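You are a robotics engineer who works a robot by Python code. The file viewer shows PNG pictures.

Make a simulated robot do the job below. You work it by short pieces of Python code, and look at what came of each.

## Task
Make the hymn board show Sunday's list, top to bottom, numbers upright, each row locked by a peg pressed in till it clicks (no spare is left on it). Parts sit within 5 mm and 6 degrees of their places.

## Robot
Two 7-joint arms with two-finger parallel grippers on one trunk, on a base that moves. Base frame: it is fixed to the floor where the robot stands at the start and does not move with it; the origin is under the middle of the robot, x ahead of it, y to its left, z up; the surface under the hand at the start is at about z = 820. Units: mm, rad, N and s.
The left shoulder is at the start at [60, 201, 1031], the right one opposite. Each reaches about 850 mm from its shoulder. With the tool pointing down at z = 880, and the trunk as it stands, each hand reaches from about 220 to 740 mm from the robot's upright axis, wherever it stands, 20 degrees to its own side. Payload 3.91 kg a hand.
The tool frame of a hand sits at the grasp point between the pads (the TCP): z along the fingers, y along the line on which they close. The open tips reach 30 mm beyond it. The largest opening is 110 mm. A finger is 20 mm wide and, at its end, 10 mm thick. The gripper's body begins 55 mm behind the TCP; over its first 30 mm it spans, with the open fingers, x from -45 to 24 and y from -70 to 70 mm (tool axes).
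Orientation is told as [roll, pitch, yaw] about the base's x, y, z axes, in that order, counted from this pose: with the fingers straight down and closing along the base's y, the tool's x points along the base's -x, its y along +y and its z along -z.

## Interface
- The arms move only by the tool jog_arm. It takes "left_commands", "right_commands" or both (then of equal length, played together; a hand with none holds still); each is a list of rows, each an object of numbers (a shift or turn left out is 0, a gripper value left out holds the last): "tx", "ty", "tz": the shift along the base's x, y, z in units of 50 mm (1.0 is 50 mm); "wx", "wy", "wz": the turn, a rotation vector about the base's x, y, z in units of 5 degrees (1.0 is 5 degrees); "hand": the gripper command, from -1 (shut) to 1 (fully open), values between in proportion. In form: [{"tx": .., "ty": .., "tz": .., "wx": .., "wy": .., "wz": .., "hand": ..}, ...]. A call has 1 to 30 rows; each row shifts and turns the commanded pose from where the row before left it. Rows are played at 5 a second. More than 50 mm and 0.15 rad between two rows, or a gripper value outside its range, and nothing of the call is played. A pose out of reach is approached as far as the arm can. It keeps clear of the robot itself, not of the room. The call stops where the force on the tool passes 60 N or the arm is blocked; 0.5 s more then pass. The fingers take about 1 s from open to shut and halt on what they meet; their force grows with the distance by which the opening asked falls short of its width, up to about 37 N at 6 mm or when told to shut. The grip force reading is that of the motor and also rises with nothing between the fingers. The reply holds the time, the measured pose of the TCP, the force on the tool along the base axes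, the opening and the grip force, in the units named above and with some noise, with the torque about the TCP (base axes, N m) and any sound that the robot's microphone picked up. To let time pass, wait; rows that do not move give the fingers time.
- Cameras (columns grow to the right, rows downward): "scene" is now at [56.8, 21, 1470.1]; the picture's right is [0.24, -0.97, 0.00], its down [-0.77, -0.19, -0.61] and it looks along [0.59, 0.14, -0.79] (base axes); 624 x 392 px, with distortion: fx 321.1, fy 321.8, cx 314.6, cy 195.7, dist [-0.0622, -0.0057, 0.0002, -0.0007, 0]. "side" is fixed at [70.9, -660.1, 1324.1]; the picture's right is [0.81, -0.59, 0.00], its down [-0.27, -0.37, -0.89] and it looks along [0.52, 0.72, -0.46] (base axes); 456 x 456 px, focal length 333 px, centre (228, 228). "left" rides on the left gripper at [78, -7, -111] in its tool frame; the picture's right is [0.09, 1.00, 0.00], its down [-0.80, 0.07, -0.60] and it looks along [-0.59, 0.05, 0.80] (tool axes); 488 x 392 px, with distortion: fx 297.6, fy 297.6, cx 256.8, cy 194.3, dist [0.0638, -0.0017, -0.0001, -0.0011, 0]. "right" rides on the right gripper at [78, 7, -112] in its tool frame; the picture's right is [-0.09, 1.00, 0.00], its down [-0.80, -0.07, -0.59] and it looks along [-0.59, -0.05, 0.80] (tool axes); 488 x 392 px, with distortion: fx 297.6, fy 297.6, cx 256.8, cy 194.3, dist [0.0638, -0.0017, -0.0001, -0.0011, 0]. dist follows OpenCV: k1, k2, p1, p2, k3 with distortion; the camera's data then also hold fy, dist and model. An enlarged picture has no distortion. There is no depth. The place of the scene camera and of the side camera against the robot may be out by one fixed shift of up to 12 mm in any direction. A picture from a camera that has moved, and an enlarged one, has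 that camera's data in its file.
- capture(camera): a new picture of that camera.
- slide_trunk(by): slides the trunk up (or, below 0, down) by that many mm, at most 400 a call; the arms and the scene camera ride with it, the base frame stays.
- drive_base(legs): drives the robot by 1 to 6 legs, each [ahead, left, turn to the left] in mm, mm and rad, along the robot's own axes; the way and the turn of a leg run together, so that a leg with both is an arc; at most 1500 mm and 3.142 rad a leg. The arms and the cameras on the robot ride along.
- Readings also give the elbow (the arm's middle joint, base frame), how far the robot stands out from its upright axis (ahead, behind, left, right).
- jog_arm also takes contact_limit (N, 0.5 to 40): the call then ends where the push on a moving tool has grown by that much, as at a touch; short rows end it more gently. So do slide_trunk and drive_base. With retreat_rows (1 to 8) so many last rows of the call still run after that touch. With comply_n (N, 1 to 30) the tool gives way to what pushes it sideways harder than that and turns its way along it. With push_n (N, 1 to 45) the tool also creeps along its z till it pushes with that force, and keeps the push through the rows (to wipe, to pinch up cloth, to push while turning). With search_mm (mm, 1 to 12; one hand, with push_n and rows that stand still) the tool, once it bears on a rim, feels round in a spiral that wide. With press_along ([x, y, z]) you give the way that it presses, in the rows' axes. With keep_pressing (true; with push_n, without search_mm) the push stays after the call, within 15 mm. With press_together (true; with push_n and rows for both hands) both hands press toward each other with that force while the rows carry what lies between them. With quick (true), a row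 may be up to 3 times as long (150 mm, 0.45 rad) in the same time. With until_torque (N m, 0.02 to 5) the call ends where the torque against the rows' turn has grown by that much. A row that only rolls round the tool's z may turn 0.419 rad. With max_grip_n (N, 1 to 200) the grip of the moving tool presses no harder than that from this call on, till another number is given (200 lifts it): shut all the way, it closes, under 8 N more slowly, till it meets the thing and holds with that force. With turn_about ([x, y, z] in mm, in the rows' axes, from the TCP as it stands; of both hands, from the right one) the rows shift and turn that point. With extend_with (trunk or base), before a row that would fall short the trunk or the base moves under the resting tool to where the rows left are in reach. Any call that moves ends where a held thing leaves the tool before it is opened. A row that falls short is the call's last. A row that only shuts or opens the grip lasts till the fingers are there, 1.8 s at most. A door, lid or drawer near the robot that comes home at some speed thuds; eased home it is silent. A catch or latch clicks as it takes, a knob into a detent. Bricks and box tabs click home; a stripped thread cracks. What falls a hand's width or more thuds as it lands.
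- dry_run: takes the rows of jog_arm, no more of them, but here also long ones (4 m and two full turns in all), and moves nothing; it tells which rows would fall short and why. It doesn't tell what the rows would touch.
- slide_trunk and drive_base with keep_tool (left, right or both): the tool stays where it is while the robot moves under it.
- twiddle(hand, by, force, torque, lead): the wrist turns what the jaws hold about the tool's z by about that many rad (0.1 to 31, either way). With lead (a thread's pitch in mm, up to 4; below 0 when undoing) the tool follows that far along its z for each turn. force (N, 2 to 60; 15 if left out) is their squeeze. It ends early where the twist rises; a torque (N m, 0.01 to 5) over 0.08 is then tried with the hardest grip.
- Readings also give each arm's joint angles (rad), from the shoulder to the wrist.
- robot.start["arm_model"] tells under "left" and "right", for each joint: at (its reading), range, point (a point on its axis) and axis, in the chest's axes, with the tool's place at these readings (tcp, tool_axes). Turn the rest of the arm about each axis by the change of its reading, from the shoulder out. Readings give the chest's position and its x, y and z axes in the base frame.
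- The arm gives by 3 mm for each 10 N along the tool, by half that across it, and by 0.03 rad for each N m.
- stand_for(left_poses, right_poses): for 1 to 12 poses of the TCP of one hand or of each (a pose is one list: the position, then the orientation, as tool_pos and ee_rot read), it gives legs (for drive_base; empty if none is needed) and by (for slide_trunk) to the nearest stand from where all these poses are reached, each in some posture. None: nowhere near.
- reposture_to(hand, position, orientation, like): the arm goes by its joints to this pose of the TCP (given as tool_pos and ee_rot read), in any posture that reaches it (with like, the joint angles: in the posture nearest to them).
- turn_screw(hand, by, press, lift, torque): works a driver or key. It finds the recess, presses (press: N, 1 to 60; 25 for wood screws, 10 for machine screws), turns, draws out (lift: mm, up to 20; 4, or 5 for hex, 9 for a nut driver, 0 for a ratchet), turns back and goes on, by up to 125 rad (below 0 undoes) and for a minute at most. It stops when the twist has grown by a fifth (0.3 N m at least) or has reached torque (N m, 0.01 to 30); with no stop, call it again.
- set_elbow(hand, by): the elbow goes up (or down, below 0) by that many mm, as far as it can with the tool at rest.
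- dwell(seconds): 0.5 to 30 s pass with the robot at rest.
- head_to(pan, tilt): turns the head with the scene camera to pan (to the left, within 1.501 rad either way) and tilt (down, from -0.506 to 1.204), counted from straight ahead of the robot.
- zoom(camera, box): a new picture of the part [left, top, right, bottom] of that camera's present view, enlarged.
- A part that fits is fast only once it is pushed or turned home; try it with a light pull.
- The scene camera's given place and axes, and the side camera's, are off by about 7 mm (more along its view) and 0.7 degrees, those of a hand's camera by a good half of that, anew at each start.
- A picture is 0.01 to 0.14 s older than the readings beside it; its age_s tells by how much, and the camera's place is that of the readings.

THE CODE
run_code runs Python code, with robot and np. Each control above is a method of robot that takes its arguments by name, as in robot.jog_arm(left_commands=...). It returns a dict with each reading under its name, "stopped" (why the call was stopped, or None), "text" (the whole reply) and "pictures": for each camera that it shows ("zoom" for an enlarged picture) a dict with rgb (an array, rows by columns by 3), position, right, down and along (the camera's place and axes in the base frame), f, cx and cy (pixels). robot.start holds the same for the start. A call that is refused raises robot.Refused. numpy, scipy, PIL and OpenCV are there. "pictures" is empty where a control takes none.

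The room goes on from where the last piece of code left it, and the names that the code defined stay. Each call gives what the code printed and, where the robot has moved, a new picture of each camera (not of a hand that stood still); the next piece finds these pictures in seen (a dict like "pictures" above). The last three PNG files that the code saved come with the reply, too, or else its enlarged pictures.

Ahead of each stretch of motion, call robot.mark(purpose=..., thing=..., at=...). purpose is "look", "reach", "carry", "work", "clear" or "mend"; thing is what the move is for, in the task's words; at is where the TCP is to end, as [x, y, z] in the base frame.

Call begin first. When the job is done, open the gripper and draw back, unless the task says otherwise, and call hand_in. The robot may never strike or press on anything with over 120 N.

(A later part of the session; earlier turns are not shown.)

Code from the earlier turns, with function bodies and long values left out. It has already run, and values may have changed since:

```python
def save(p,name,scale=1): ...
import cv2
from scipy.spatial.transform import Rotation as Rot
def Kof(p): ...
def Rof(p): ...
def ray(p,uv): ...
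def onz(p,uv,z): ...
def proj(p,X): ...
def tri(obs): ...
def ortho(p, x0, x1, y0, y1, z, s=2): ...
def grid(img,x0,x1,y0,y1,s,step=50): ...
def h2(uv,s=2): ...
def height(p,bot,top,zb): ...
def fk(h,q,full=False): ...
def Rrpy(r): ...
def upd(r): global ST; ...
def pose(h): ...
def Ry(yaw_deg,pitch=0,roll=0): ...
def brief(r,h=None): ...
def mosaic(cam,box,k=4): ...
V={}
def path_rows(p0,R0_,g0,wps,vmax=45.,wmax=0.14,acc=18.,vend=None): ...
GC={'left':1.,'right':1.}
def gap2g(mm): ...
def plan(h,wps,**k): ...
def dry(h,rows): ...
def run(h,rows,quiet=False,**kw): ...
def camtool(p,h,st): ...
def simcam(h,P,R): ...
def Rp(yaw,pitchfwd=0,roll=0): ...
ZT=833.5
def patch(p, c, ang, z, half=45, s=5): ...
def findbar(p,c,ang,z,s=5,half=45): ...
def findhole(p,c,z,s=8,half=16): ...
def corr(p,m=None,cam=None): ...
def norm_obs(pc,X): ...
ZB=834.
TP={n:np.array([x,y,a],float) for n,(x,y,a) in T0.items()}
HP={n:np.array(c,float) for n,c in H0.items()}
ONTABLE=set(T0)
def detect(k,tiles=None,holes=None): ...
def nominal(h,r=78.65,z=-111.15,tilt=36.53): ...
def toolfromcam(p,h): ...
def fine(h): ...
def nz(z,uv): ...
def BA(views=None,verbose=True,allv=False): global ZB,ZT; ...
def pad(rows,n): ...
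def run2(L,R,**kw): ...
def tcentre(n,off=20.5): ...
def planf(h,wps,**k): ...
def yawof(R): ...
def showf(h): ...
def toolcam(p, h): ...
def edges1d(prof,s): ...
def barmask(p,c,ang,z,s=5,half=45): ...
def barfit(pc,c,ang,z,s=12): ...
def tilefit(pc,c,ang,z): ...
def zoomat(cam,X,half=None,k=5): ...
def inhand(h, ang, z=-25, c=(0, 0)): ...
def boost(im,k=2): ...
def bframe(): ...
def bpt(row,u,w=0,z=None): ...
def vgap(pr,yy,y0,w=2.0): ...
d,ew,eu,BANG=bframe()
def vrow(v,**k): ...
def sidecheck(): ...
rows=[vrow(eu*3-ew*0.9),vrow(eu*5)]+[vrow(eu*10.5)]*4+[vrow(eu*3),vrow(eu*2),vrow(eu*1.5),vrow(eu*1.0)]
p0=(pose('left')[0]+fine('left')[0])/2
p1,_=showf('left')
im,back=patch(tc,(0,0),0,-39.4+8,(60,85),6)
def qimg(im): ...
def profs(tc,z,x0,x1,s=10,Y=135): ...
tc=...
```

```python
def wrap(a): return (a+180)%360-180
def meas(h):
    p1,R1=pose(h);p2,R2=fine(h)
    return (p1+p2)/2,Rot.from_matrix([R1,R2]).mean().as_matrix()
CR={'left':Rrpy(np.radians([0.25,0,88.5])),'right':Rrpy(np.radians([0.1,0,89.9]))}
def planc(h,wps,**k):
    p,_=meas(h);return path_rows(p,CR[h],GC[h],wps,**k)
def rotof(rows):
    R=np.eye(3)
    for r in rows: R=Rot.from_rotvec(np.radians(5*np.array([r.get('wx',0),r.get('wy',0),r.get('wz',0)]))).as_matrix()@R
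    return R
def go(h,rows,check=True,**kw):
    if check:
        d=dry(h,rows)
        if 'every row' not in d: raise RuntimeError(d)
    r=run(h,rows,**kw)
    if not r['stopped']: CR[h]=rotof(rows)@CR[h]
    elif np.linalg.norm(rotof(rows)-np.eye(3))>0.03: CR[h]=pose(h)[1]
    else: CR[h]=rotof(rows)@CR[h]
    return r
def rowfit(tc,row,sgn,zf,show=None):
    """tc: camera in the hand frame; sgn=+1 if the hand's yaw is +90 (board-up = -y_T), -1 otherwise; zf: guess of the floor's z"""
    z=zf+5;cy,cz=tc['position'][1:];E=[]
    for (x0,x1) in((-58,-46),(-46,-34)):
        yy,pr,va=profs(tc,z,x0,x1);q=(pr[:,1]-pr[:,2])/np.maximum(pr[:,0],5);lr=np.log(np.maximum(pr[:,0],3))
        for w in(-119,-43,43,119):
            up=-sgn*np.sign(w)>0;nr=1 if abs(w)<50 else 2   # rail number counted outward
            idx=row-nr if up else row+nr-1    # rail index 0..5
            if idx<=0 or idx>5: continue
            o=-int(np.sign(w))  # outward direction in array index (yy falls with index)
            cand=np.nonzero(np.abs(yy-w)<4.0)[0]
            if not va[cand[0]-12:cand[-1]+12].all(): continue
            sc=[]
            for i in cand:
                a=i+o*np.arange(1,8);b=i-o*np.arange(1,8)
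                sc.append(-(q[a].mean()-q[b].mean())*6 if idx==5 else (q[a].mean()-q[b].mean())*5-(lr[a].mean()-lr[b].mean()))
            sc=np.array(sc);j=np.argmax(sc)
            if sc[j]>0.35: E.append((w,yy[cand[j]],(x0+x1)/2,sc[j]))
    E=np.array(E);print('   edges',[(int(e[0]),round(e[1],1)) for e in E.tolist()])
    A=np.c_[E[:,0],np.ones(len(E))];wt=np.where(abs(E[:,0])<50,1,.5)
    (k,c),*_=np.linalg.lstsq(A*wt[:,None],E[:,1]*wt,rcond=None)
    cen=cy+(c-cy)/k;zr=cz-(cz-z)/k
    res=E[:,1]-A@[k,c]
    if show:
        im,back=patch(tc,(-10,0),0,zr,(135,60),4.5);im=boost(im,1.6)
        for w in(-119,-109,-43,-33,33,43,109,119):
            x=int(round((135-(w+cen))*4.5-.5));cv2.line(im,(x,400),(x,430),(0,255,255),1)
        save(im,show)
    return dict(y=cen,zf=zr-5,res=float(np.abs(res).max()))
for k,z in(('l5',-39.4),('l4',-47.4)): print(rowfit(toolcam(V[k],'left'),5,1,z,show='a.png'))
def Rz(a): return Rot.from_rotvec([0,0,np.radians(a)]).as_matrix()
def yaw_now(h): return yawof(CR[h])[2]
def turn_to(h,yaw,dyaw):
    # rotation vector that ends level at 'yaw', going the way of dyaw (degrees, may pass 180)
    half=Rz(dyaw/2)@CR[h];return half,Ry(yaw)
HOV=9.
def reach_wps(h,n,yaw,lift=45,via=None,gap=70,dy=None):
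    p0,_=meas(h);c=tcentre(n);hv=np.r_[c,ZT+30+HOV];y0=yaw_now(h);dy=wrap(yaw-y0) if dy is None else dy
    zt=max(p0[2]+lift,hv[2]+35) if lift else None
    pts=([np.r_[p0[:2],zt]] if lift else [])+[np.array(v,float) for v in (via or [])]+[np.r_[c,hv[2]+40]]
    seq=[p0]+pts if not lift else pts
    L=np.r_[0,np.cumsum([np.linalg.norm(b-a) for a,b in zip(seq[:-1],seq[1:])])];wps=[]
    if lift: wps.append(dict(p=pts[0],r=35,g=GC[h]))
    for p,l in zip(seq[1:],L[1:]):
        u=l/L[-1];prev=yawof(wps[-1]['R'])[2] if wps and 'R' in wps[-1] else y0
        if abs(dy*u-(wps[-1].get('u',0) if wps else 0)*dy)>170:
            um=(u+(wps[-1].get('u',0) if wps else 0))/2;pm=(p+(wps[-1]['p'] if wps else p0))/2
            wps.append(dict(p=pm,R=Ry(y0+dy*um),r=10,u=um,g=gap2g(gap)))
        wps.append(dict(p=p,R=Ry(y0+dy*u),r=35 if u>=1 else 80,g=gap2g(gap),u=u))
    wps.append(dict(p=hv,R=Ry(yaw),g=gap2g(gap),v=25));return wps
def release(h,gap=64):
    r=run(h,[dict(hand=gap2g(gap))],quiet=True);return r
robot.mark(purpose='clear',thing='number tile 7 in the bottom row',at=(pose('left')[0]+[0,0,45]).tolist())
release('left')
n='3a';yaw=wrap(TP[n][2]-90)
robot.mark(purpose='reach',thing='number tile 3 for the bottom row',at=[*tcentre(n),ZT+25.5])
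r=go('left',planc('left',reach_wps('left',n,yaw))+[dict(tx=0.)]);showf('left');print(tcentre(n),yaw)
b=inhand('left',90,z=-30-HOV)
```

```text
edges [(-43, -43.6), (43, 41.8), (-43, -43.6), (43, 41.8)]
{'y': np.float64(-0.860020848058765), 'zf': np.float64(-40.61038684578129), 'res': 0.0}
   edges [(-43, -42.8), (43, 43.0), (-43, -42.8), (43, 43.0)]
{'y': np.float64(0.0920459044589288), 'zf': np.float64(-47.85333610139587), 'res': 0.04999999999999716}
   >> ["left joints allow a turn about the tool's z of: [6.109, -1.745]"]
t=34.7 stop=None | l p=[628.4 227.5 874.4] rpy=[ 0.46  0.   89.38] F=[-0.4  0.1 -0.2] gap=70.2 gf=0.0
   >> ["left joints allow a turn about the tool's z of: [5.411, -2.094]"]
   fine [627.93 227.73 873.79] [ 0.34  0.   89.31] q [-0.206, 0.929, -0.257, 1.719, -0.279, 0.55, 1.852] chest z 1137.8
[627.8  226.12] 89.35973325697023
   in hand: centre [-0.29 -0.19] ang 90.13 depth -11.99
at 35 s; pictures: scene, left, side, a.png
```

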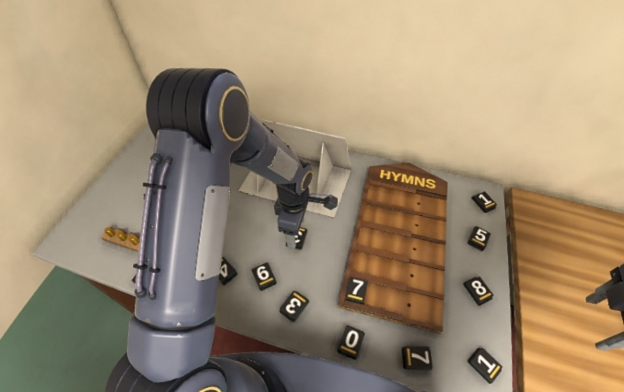

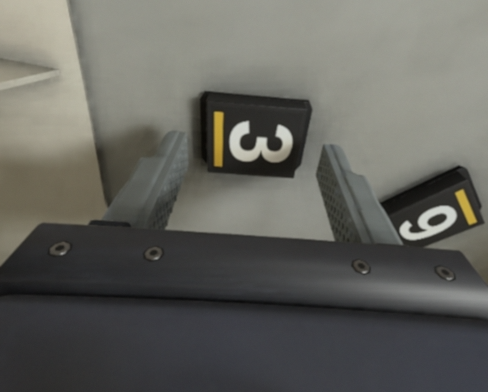

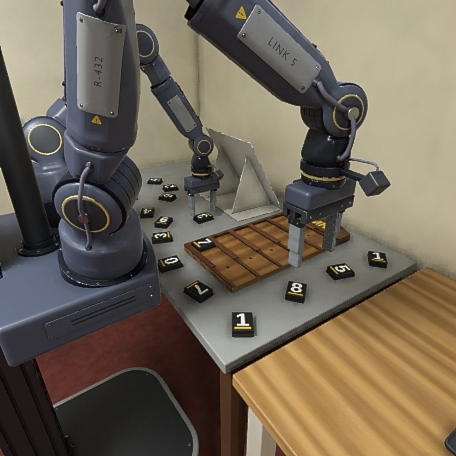

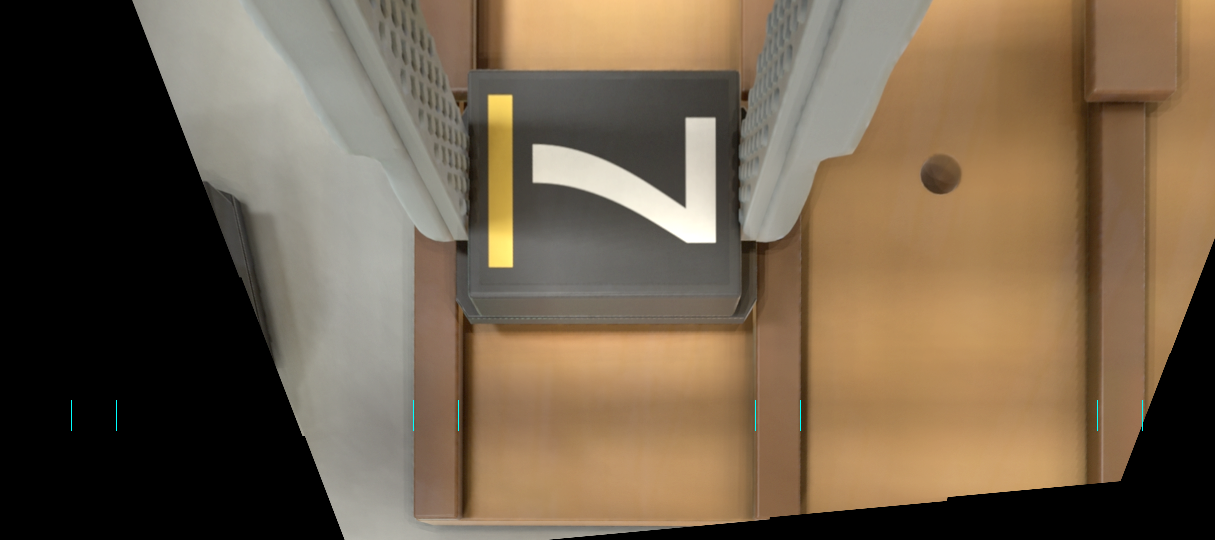

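```python
V['l8']=mosaic('left',[170,70,340,195],5);tc=toolcam(V['l8'],'left')
b=tilefit(tc,(0,0),90,-40);print(b)
im,_=patch(tc,b['centre'],b['ang'],b['z'],(35,38),12);im=boost(im)
cv2.rectangle(im,(int((35-22)*12),int((38-27)*12)),(int((35+22)*12),int((38+27)*12)),(255,0,0),1)
save(im,'a.png')
for k in('sc1','l1','r1'):
    print(k,{n:round(barfit(corr(V[k]),tcentre(n),TP[n][2],ZT)['L'],2) for n in TP if barmask(corr(V[k]),tcentre(n),TP[n][2],ZT)})
```

```text
{'c': array([ -0.15, -20.7 , -42.15]), 'L': np.float64(33.95005598526402), 'W': np.float64(4.730733893558502), 'ang': np.float64(90.14751534849894), 'centre': array([-0.2, -0.2]), 'z': np.float64(-42.153018292416746)}
sc1 {'1a': np.float64(34.08), '1b': np.float64(33.85), '4a': np.float64(33.87), '4b': np.float64(34.12), '2a': np.float64(34.1), '3a': np.float64(33.89), '3b': np.float64(33.85), '3c': np.float64(33.85), '7a': np.float64(33.84), '7b': np.float64(33.74), '5a': np.float64(33.86), '5b': np.float64(33.93), '0': np.float64(33.8), '8': np.float64(33.94), '6b': np.float64(33.79), '6a': np.float64(33.96), '9': np.float64(34.12)}
l1 {'4a': np.float64(30.82), '4b': np.float64(34.13), '2b': np.float64(34.1), '3a': np.float64(33.98), '7a': np.float64(33.95), '6a': np.float64(33.93), '9': np.float64(34.17)}
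r1 {'3a': np.float64(33.88), '5a': np.float64(33.77), '8': np.float64(33.85)}
at 35 s; pictures: a.png
```

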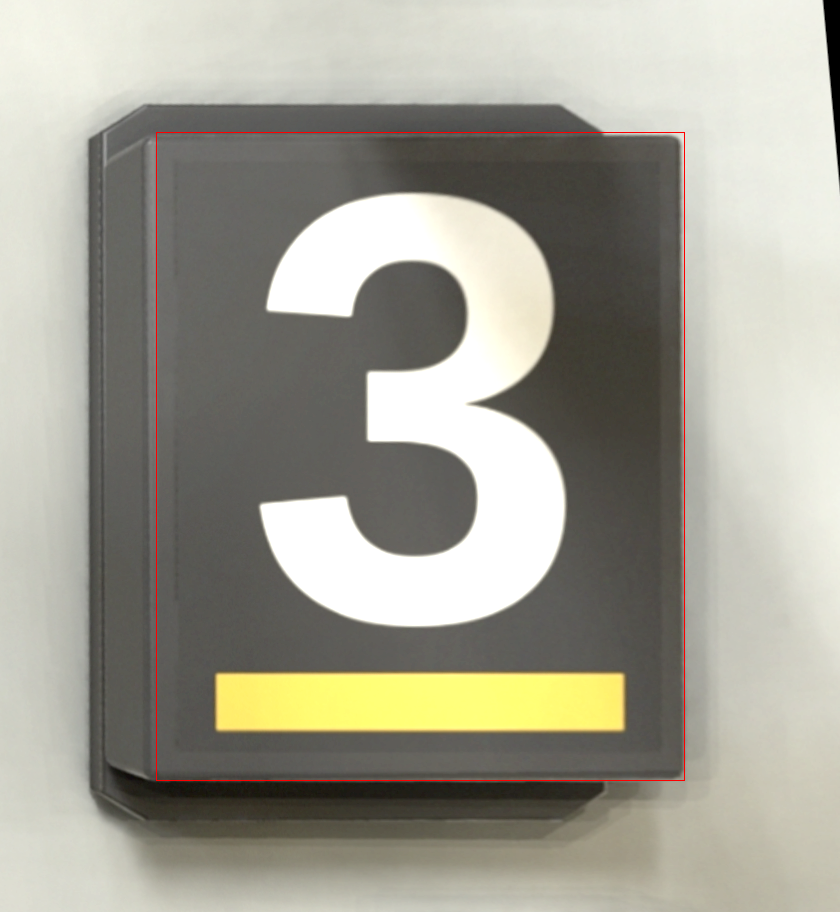

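```python
DEPTH=4.3
def descend(h,b,angT,gap=62,depth=None):
    depth=DEPTH if depth is None else depth
    p,R=meas(h);M=Rz(yaw_now(h))
    dv=M@np.r_[b['centre'],0]+[0,0,(30+b['z'])-depth];da=wrap(b['ang']-angT)
    rows=path_rows(p,CR[h],GC[h],[dict(p=p+dv,R=Rz(da)@CR[h],g=gap2g(gap),v=10)],acc=8)
    return go(h,rows+[dict(tx=0.)],check=False)
def close(h,n=18): return run(h,[dict(hand=-1.)],max_grip_n=n)
descend('left',b,90);showf('left');b=inhand('left',90)
if 3.0<30+b['z']<5.4:
    close('left');b=inhand('left',90)
```

```text
t=35.7 stop=None | l p=[629.1 227.3 856.5] rpy=[ 0.46  0.   89.78] F=[-0.1  0.6  1. ] gap=62.2 gf=0.0
   >> ["left joints allow a turn about the tool's z of: [5.411, -2.094]"]
   fine [629.07 227.68 858.09] [ 0.58 -0.05 89.75] q [-0.197, 0.972, -0.262, 1.702, -0.274, 0.522, 1.857] chest z 1137.8
   in hand: centre [-0.61  0.48] ang 89.57 depth 6.15
at 36 s; pictures: scene, left, side, 264_zoom.png
```

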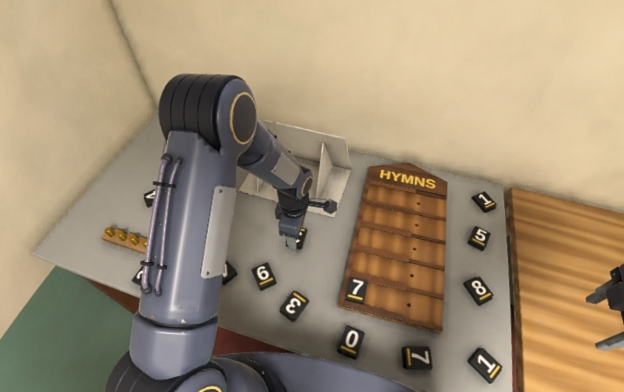

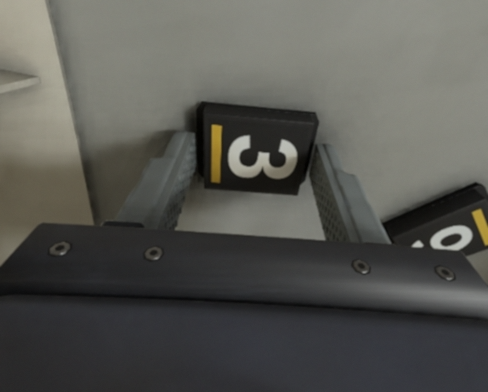

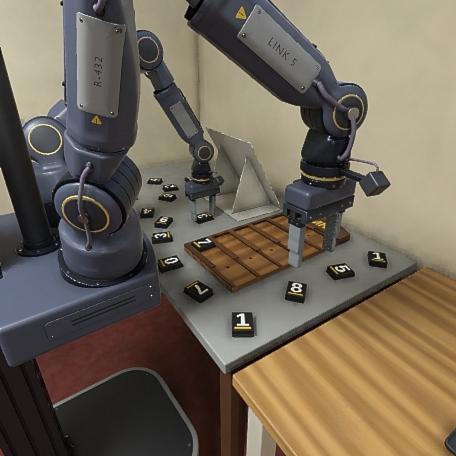

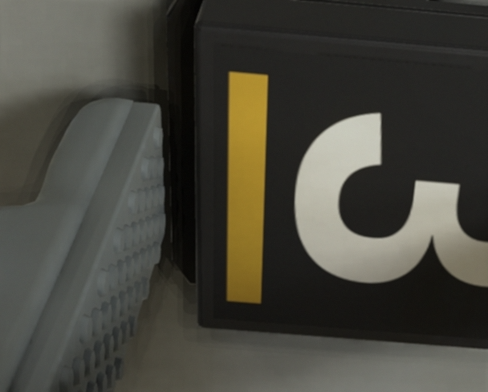

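```python
go('left',[dict(tz=1.6/50),dict(tx=0.)],check=False);b=inhand('left',90)
if 3.0<30+b['z']<5.5:
    close('left');b=inhand('left',90);showf('left')
```

```text
t=36.2 stop=None | l p=[629.8 227.4 859. ] rpy=[ 0.4   0.   89.78] F=[ 1.1 -0.1  0.5] gap=62.2 gf=0.0
   >> ["left joints allow a turn about the tool's z of: [5.411, -2.094]"]
   in hand: centre [-0.57  1.05] ang 89.58 depth 5.27
t=37.1 stop=None | l p=[629.4 226.9 859.6] rpy=[ 0.4  -0.23 89.78] F=[ 0.6 -0.1  0.7] gap=53.0 gf=16.7
   >> ["left joints allow a turn about the tool's z of: [5.411, -2.094]"]
   in hand: centre [-0.21  0.09] ang 89.93 depth 5.25
   fine [629.47 226.66 859.53] [ 0.35 -0.1  89.85] q [-0.202, 0.97, -0.264, 1.703, -0.274, 0.524, 1.862] chest z 1137.8
at 37 s; pictures: scene, left, side, 267_zoom.png, 269_zoom.png
```

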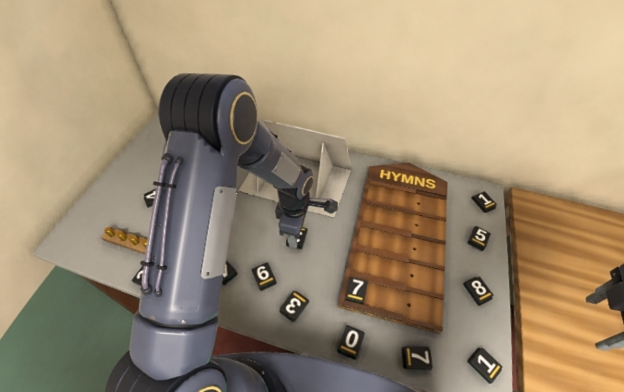

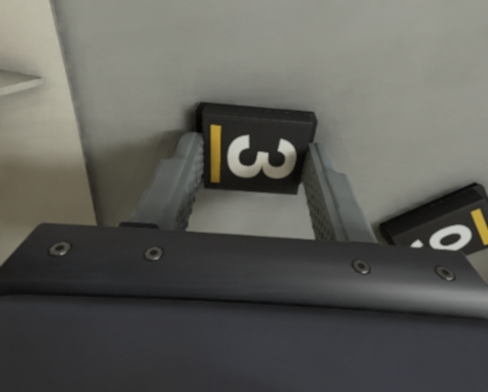

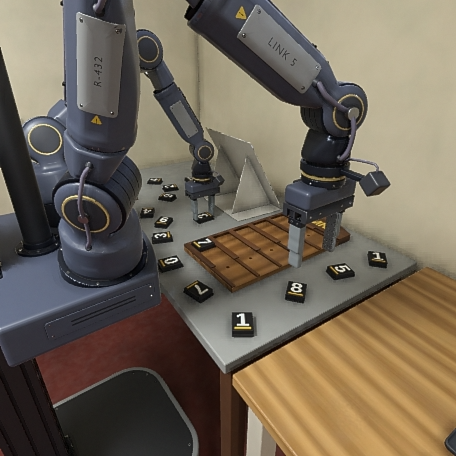

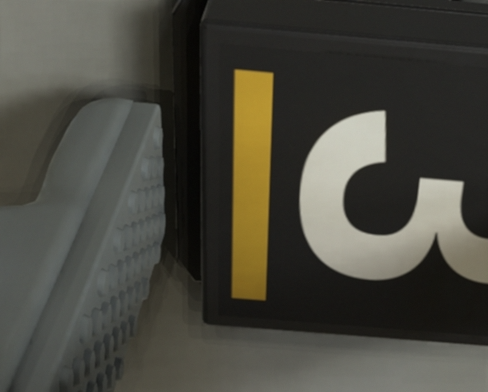

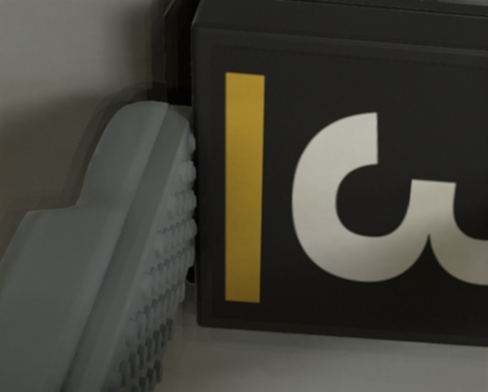

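```python
UH=-36.
def carry_wps(h,row,yaw,dy,b,via=None,lift=55,tilt=(0,0)):
    p0,_=meas(h);y0=yaw_now(h);zf=ZB+14-b['z']   # TCP height with the tile on the floor
    hv=bpt(row,UH,0,zf+10);pre=bpt(row,UH-24,0,zf+20);top=bpt(row,UH-24,0,zf+48)
    pts=[np.r_[p0[:2],p0[2]+lift]]+[np.array(v,float) for v in(via or [])]+[top]
    L=np.r_[0,np.cumsum([np.linalg.norm(b_-a) for a,b_ in zip(pts[:-1],pts[1:])])];wps=[dict(p=pts[0],r=35)];up=0
    Rt=Rot.from_rotvec(np.radians([tilt[0],tilt[1],0])).as_matrix()
    for p,l in zip(pts[1:],L[1:]):
        u=l/L[-1]
        if abs(dy*(u-up))>170: wps.append(dict(p=(p+wps[-1]['p'])/2,R=Ry(y0+dy*(u+up)/2),r=10))
        wps.append(dict(p=p,R=Rt@Ry(y0+dy*u),r=30 if u>=1 else 80));up=u
    wps+=[dict(p=pre,R=Rt@Ry(yaw),r=12,v=22),dict(p=hv,v=12)];return wps
def rowfit(tc,row,sgn,zf,show=None,bands=((-35,-25),(-24,-14))):
    z=zf+5;cy,cz=tc['position'][1:];E=[]
    for (x0,x1) in bands:
        yy,pr,va=profs(tc,z,x0,x1);q=(pr[:,1]-pr[:,2])/np.maximum(pr[:,0],5);lr=np.log(np.maximum(pr[:,0],3))
        for w in(-119,-43,43,119):
            up=-sgn*np.sign(w)>0;nr=1 if abs(w)<50 else 2
            idx=row-nr if up else row+nr-1
            if idx<=0 or idx>5: continue
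            o=-int(np.sign(w));cand=np.nonzero(np.abs(yy-w)<4.5)[0]
            if not va[cand[0]-12:cand[-1]+12].all(): continue
            sc=[]
            for i in cand:
                a=i+o*np.arange(1,8);b=i-o*np.arange(1,8)
                sc.append(-(q[a].mean()-q[b].mean())*6 if idx==5 else (q[a].mean()-q[b].mean())*5-(lr[a].mean()-lr[b].mean()))
            sc=np.array(sc);j=np.argmax(sc)
            if sc[j]>0.35: E.append((w-np.sign(w)*(0.3 if idx==5 else 0),yy[cand[j]],(x0+x1)/2,sc[j]))
    E=np.array(E);print('   edges',[(round(e[0]),round(e[1],1)) for e in E.tolist()])
    A=np.c_[E[:,0],np.ones(len(E))];wt=np.where(abs(E[:,0])<50,1,.5)
    (k,c),*_=np.linalg.lstsq(A*wt[:,None],E[:,1]*wt,rcond=None)
    cen=cy+(c-cy)/k;zr=cz-(cz-z)/k;res=E[:,1]-A@[k,c]
    if show:
        im,back=patch(tc,(-5,0),0,zr,(135,55),4.5);im=boost(im,1.6)
        for w in(-119,-109,-43,-33,33,43,109,119):
            x=int(round((135-(w+cen))*4.5-.5));cv2.line(im,(x,345),(x,370),(0,255,255),1)
        save(im,show)
    return dict(y=round(float(cen),2),zf=round(float(zr-5),2),res=round(float(np.abs(res).max()),2))
def tiltof(R): # lean of the tile carried by a hand with rotation R, as a rotation vector about the base's x, y (deg)
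    n=R@GR['n'];return np.degrees([-n[1],n[0]])
GR={}
def note_grasp(h,b):
    GR.update(n=meas(h)[1].T@np.array([0,0,1.]),b=b)
def look_row(h,row,sgn):
    p,R=meas(h);m=mosaic(h,[0,20,488,200],3);tc=toolcam(m,h);GR['tc']=tc
    f=rowfit(tc,row,sgn,ZB-p[2],show='a.png')
    hs=[]
    for s in(-1,1):
        if 1<=row-s<=5:
            X=Rz(-yaw_now(h))@(bpt(row-s,0,0,ZB)-p);hh=findhole(tc,X[:2],f['zf'])
            if hh: hs.append((hh['c'][:2].round(1).tolist(),round(hh['d'],1)))
    X=Rz(-yaw_now(h))@(bpt(row,0,0,ZB)-p);hh=findhole(tc,X[:2],f['zf'])
    print('   row',f,'world says y %.1f zf %.1f x %.1f'%(X[1],X[2],X[0]),'holes',hs,'own',hh and hh['c'][:2],'tile tilt',tiltof(R),'yaw',yawof(R))
    f['x']=X[0];return f
note_grasp('left',b)
robot.mark(purpose='carry',thing='number tile 3 into the bottom row',at=bpt(5,82.3,0,ZB+39).tolist())
yaw=BANG-90
rows=planc('left',carry_wps('left',5,yaw,yaw-yaw_now('left'),b))+[dict(tx=0.)];print(len(rows))
r=go('left',rows);showf('left');b=inhand('left',90);f=look_row('left',5,-1)
```

```text
30
t=43.3 stop=None | l p=[ 507.9 -114.9  885.3] rpy=[  0.23   0.23 -91.33] F=[-0.8 -0.8 -0.3] gap=53.0 gf=16.2
   >> ["left joints allow a turn about the tool's z of: [2.967, -4.363]"]
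   fine [ 507.57 -113.97  885.07] [  0.13   0.22 -91.28] q [-0.518, 1.307, 0.471, 1.48, -0.962, 0.935, -0.08] chest z 1138.2
   in hand: centre [-0.23  0.1 ] ang 89.92 depth 5.27
   edges [(-43, -42.8), (43, 42.3), (-43, -42.8), (43, 42.3), (119, 117.5)]
   row {'y': -0.38, 'zf': -50.14, 'res': 0.23} world says y -0.6 zf -49.1 x -34.6 holes [([-35.7, 75.4], 9.2)] own [-36.03  -0.4 ] tile tilt [0.39 0.19] yaw [  0.18   0.22 -91.3 ]
at 43 s; pictures: scene, left, side, a.png
```

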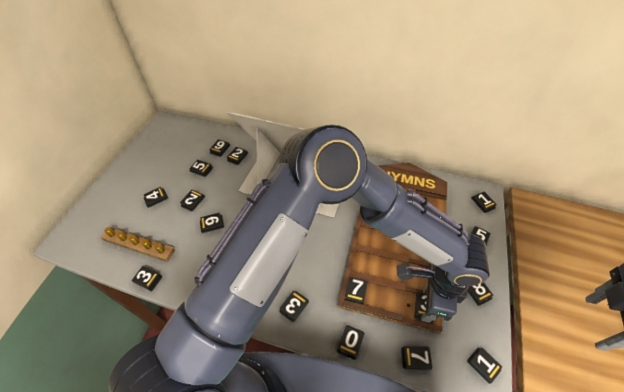

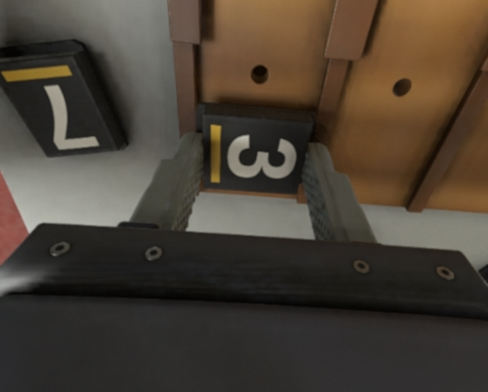

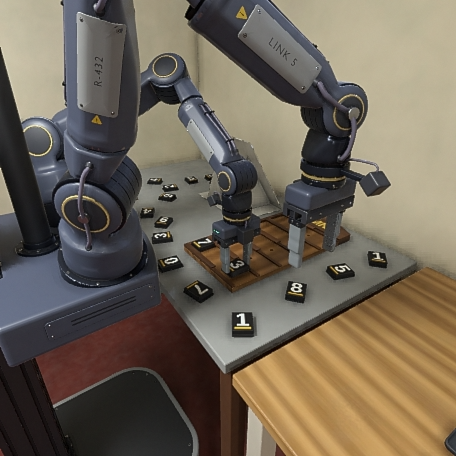

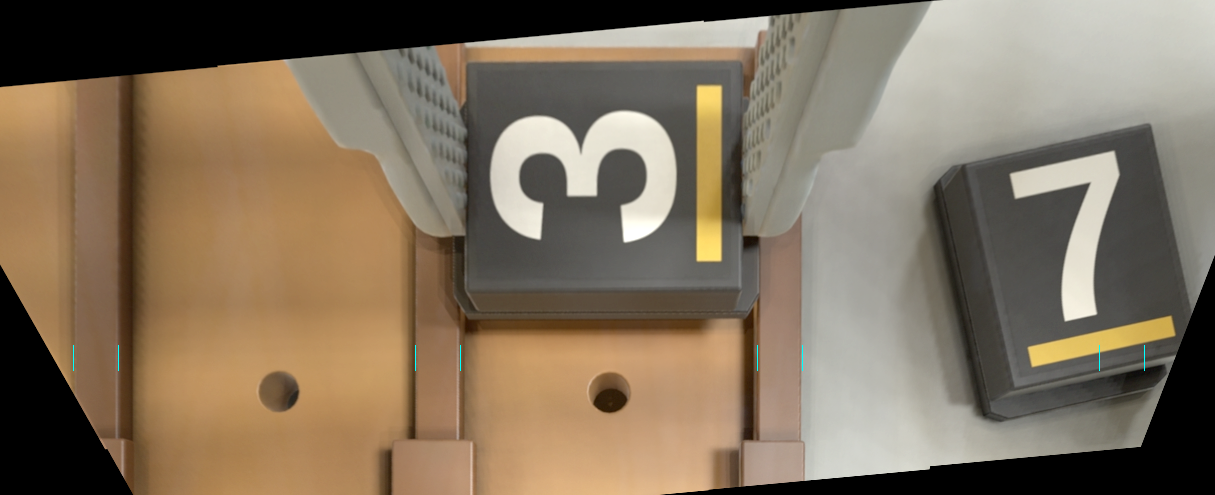

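```python
def land(h,f,b,sgn,u0=None):
    d,ew,eu,BANG=bframe();M=Rz(yaw_now(h))
    lat=(M@np.array([0,f['y']-b['centre'][1],0]))[:2];gap=(b['z']-14)-f['zf']
    u0=-sgn*(f['x']-b['centre'][0]) if u0 is None else u0     # tile centre along the row
    du=-17-u0
    rows=[vrow(np.r_[eu*du*.15+lat*.5,-gap*.17]),vrow(np.r_[eu*du*.27+lat*.5,-gap*.28]),vrow(np.r_[eu*du*.26,-gap*.25]),vrow(np.r_[eu*du*.17,-gap*.14]),vrow(np.r_[eu*du*.1,-gap*.08])]+[vrow(np.r_[eu*0.9,-0.7])]*4
    p0,_=meas(h);r=go(h,rows,check=False,contact_limit=2.0);p1,_=meas(h)
    u=u0+(p1-p0)[:2]@eu;print('   landed: dz %.1f of %.1f, u %.1f, lateral %.1f of %.1f'%((p1-p0)[2],-gap,u,(p1-p0)[:2]@ew,lat@ew))
    return u,(p1-p0)[2]+gap
def slide(h,u,slot,dw=0.,lim=7.):
    d,ew,eu,BANG=bframe();L=126.3-44*(slot-1)-u+1.5
    n=max(1,int(np.ceil((L-7-6.5)/11)));rows=[vrow(np.r_[eu*2.5+ew*dw,-0.4]),vrow(eu*4.5)]+[vrow(eu*(L-13.5)/n)]*n+[vrow(eu*3),vrow(eu*2),vrow(eu*1.5)]
    p0,_=meas(h);r=go(h,rows,check=False,contact_limit=lim,comply_n=2);p1,R=meas(h)
    u1=u+(p1-p0)[:2]@eu;print('   slid to u %.1f (home %.1f), lateral %.1f dz %.1f'%(u1,126.3-44*(slot-1),(p1-p0)[:2]@ew,(p1-p0)[2]),'tilt',tiltof(R));return u1
u,e=land('left',f,b,-1,u0=-36+0.2)
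if abs(e)<2.2:
    u1=slide('left',u,2)
    m=mosaic('left',[130,0,400,245],3);im,back=patch(toolcam(m,'left'),(0,0),0,b['z'],(60,85),5);save(boost(im,1.6),'a.png')
```

```text
t=45.5 stop=stopped in row 8 (left hand): the force on the tool changed by as much as was asked; the commanded pose now lies on the row's line, as far along as the tool got | l p=[507.6 -97.1 874.8] rpy=[  0.23   0.34 -91.33] F=[-0.9  0.6 -1. ] gap=53.0 gf=16.3
   >> ["left joints allow a turn about the tool's z of: [2.967, -4.363]", "stopped in row 8 (left hand): the force on the tool changed by as much as was asked; the commanded pose now lies on the row's line, as far along as the tool got"]
   landed: dz -10.3 of -11.4, u -18.3, lateral -0.5 of -0.5
t=50.5 stop=None | l p=[510.2   4.1 876.2] rpy=[  0.23  -0.4  -91.62] F=[ 0.4 -6.1  0. ] gap=53.0 gf=16.1
   >> ["left joints allow a turn about the tool's z of: [2.967, -4.712]"]
   slid to u 81.7 (home 82.3), lateral 0.4 dz 1.0 tilt [-0.19  0.12]
at 50 s; pictures: scene, left, side, a.png
```

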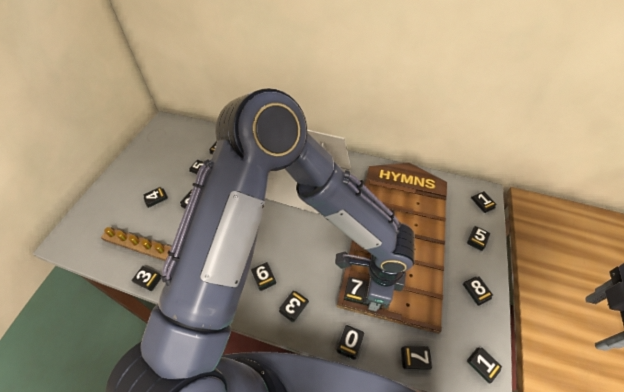

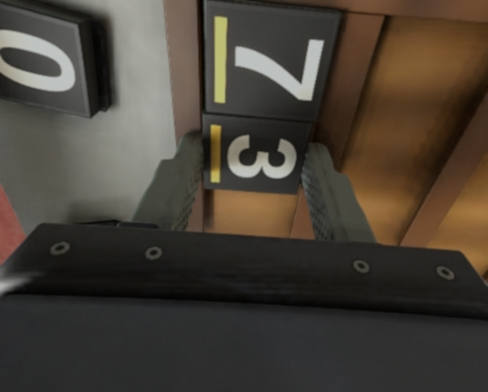

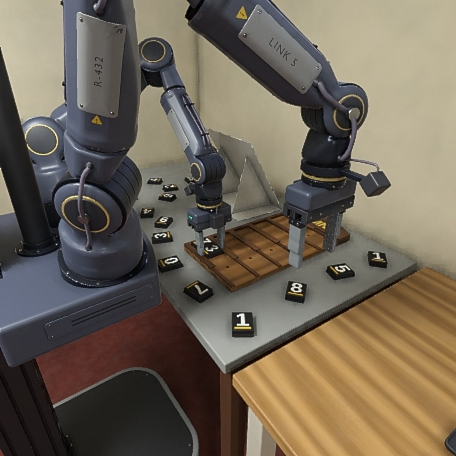

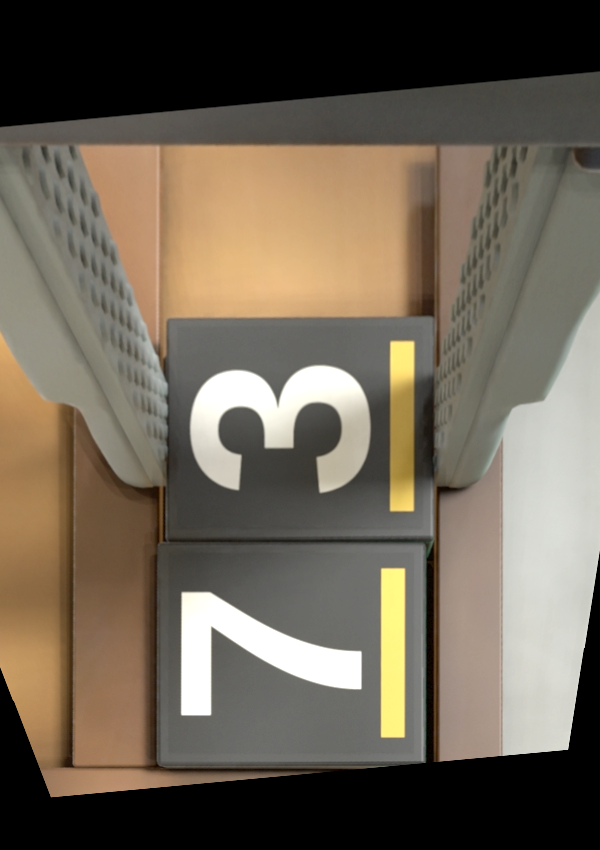

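```python
def slide(h,u,slot,dw=0.,lim=7.,over=0.7):
    d,ew,eu,BANG=bframe();L=126.0-44*(slot-1)-u+over
    n=max(1,int(np.ceil((L-7-6.5)/11)));rows=[vrow(np.r_[eu*2.5+ew*dw,-0.4]),vrow(eu*4.5)]+[vrow(eu*(L-13.5)/n)]*n+[vrow(eu*3),vrow(eu*2),vrow(eu*1.5)]
    p0,_=meas(h);r=go(h,rows,check=False,contact_limit=lim,comply_n=2);p1,R=meas(h)
    u1=u+(p1-p0)[:2]@eu;print('   slid to u %.1f (home %.1f), lateral %.1f dz %.1f'%(u1,126.0-44*(slot-1),(p1-p0)[:2]@ew,(p1-p0)[2]),'tilt',tiltof(R));return u1
def run(h,rows,quiet=False,**kw):
    n=int(np.ceil(len(rows)/30))
    for i in range(n):
        ch=rows[i*30:(i+1)*30]
        r=upd(robot.jog_arm(**{h+'_commands':ch},**kw))
        for row in ch:
            if 'hand' in row: GC[h]=row['hand']
        if r['stopped']: break
    if not quiet: brief(r,h)
    extra=[l for l in r['text'].split('\n') if not any(l.startswith(k) for k in('t:','left_','right_','trunk','robot x','stands out','chest','head pan','left joints allow','right joints allow')) and l!=r['stopped']]
    if extra: print('   >>',extra)
    return r
ZTL=833.8   # tile top as the close views give it
HOV=833.8-ZT+10
def grasp(h,n,angT,aim=3.3):
    b=inhand(h,angT,z=-40)
    if b is None or np.abs(b['centre']).max()>7 or abs(wrap(b['ang']-angT))>4: raise RuntimeError('tile not as expected')
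    print('   implied ZT %.1f'%(meas(h)[0][2]+b['z']))
    descend(h,b,angT,depth=aim);b=inhand(h,angT);dp=30+b['z']
    if dp>5.4: go(h,[dict(tz=(dp-4.2)/50),dict(tx=0.)],check=False);b=inhand(h,angT)
    elif dp<3.0: go(h,[dict(tz=(dp-3.9)/50),dict(tx=0.)],check=False);b=inhand(h,angT)
    if not 2.9<30+b['z']<5.6: raise RuntimeError('depth')
    close(h);b=inhand(h,angT);note_grasp(h,b);ONTABLE.discard(n);return b
ONTABLE.discard('3a')
robot.mark(purpose='clear',thing='number tile 3 in the bottom row',at=(pose('left')[0]+[0,0,45]).tolist())
release('left')
n='4a';yaw=wrap(TP[n][2]+90)
robot.mark(purpose='reach',thing='number tile 4 for the bottom row',at=[*tcentre(n),ZT+25])
r=go('left',planc('left',reach_wps('left',n,yaw))+[dict(tx=0.)]);showf('left')
b=grasp('left',n,-90)
```

```text
t=55.7 stop=None | l p=[489.7 381.7 872.5] rpy=[  0.23   0.11 -30.77] F=[-0.2 -0.2  0.7] gap=69.8 gf=0.0
   fine [490.72 383.5  873.87] [  0.19   0.22 -30.81] q [0.459, 0.614, 0.009, 2.145, -0.988, 0.389, -0.061] chest z 1137.3
   in hand: centre [ 2.07 -1.92] ang -90.01 depth -9.18
   implied ZT 834.0
t=56.9 stop=None | l p=[491.  377.7 859.6] rpy=[  0.11   0.23 -30.88] F=[-0.2  0.1 -0.6] gap=62.0 gf=0.1
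   in hand: centre [-0.8   2.32] ang -89.93 depth 4.26
t=58.1 stop=None | l p=[491.2 377.8 859.9] rpy=[  0.06   0.46 -30.88] F=[-0.7  0.1  0.9] gap=53.2 gf=17.4
   in hand: centre [-0.99 -0.15] ang -89.94 depth 5.04
at 58 s; pictures: scene, left, side, 308_zoom.png, 312_zoom.png, 314_zoom.png
```

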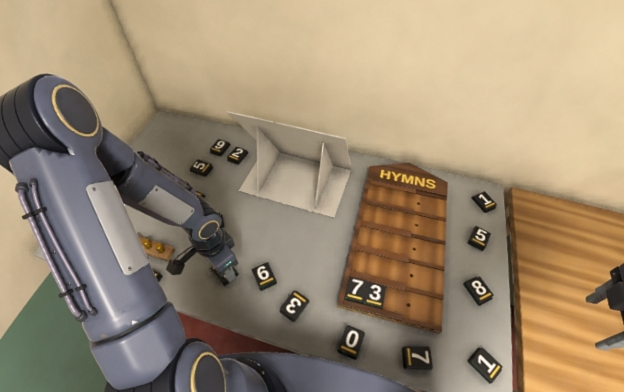

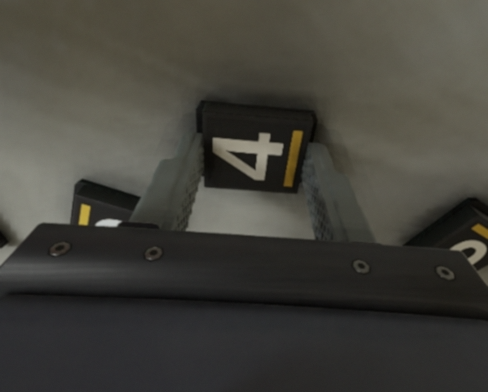

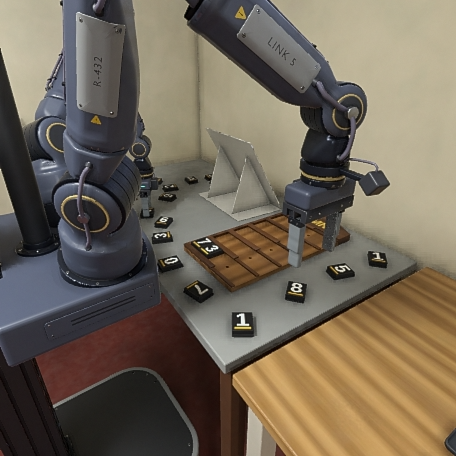

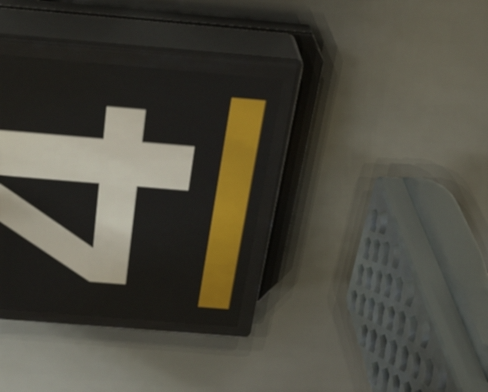

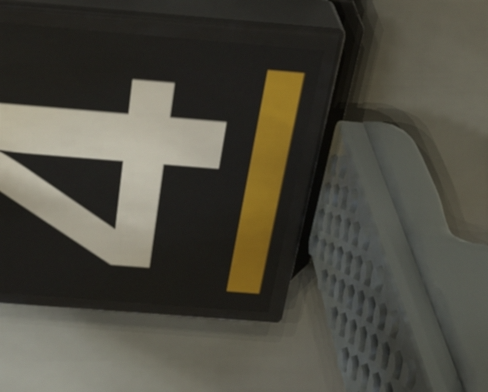

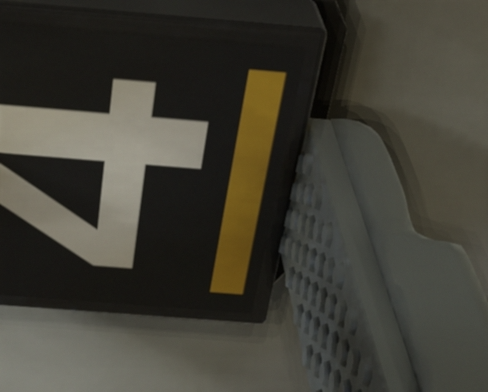

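```python
robot.mark(purpose='carry',thing='number tile 4 into the bottom row',at=bpt(5,38,0,ZB+39).tolist())
yaw=BANG+90
rows=planc('left',carry_wps('left',5,yaw,yaw-yaw_now('left'),b))+[dict(tx=0.)];print(len(rows))
r=go('left',rows);showf('left');b=inhand('left',-90);f=look_row('left',5,1)
```

```text
23
t=63.7 stop=None | l p=[ 505.8 -115.5  884.2] rpy=[ 0.11  0.   88.46] F=[ 0.7 -0.2 -0.6] gap=53.2 gf=16.9
   fine [ 506.22 -114.59  885.23] [-0.01 -0.06 88.56] q [-0.953, 1.237, -0.162, 1.485, -0.106, 0.696, 2.517] chest z 1137.9
   in hand: centre [-0.93 -0.15] ang -89.95 depth 5.04
   edges [(-43, -43.8), (43, 41.5), (-119, -119.6), (-43, -43.9), (43, 41.5)]
   row {'y': -1.0, 'zf': -49.11, 'res': 0.08} world says y -1.1 zf -48.6 x 35.3 holes [([37.4, -77.1], 9.1)] own None tile tilt [ 0.48 -0.06] yaw [ 0.05 -0.03 88.51]
at 64 s; pictures: scene, left, side, a.png
```

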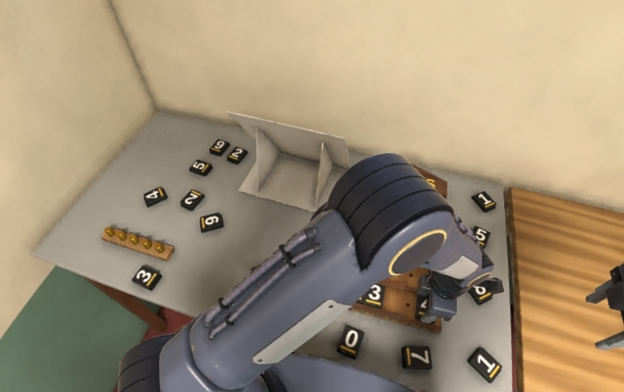

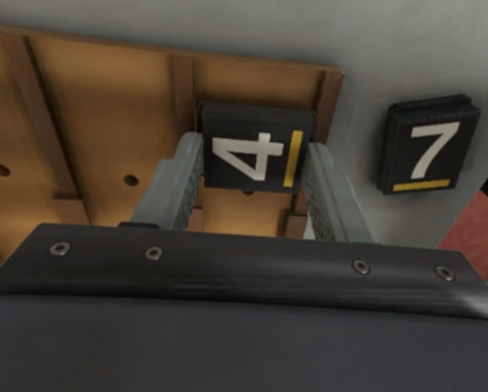

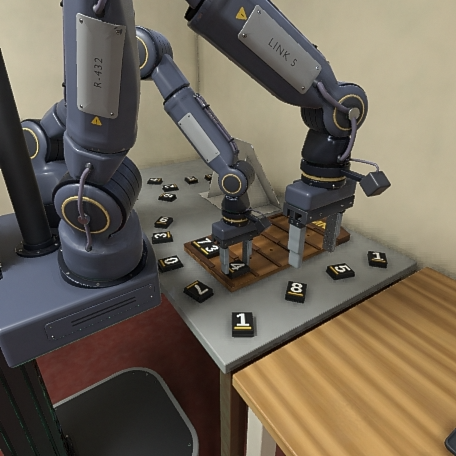

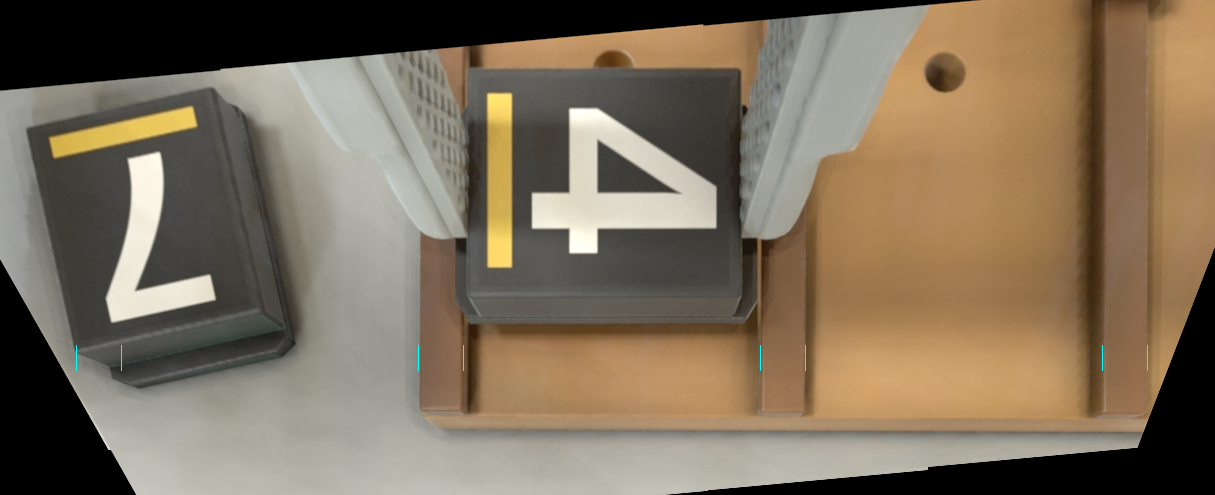

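```python
def finish_tile(h,f,b,sgn,slot,u0=None):
    u,e=land(h,f,b,sgn,u0=u0)
    if abs(e)>2.4: raise RuntimeError('landed at a wrong height')
    u1=slide(h,u,slot)
    m=mosaic(h,[130,0,400,245],2.5);im,back=patch(toolcam(m,h),(0,0),0,b['z'],(60,85),4);save(boost(im,1.6),'a.png');return u1
finish_tile('left',f,b,1,3,u0=-38.0)
z=robot.zoom(camera='scene',box=[90,210,194,275])['pictures']['zoom'];z['cam']='scene';save(z,'b.png',2);zp1=z
z=robot.zoom(camera='side',box=[90,150,166,226])['pictures']['zoom'];z['cam']='side';save(z,'c.png',2)
```

```text
t=65.8 stop=stopped in row 8 (left hand): the force on the tool changed by as much as was asked; the commanded pose now lies on the row's line, as far along as the tool got | l p=[507.7 -95.  875.6] rpy=[ 0.11 -0.11 88.46] F=[0.5 0.4 0.2] gap=53.2 gf=17.3
   landed: dz -8.9 of -10.1, u -17.7, lateral 1.7 of 0.8
t=68.7 stop=None | l p=[510.4 -39.8 875.7] rpy=[ 0.11  0.34 88.41] F=[-0.4 -3.3 -0.3] gap=53.2 gf=16.6
   slid to u 37.4 (home 38.0), lateral 1.3 dz -0.1 tilt [ 0.12 -0.03]
at 69 s; pictures: scene, left, side, a.png, b.png, c.png
```

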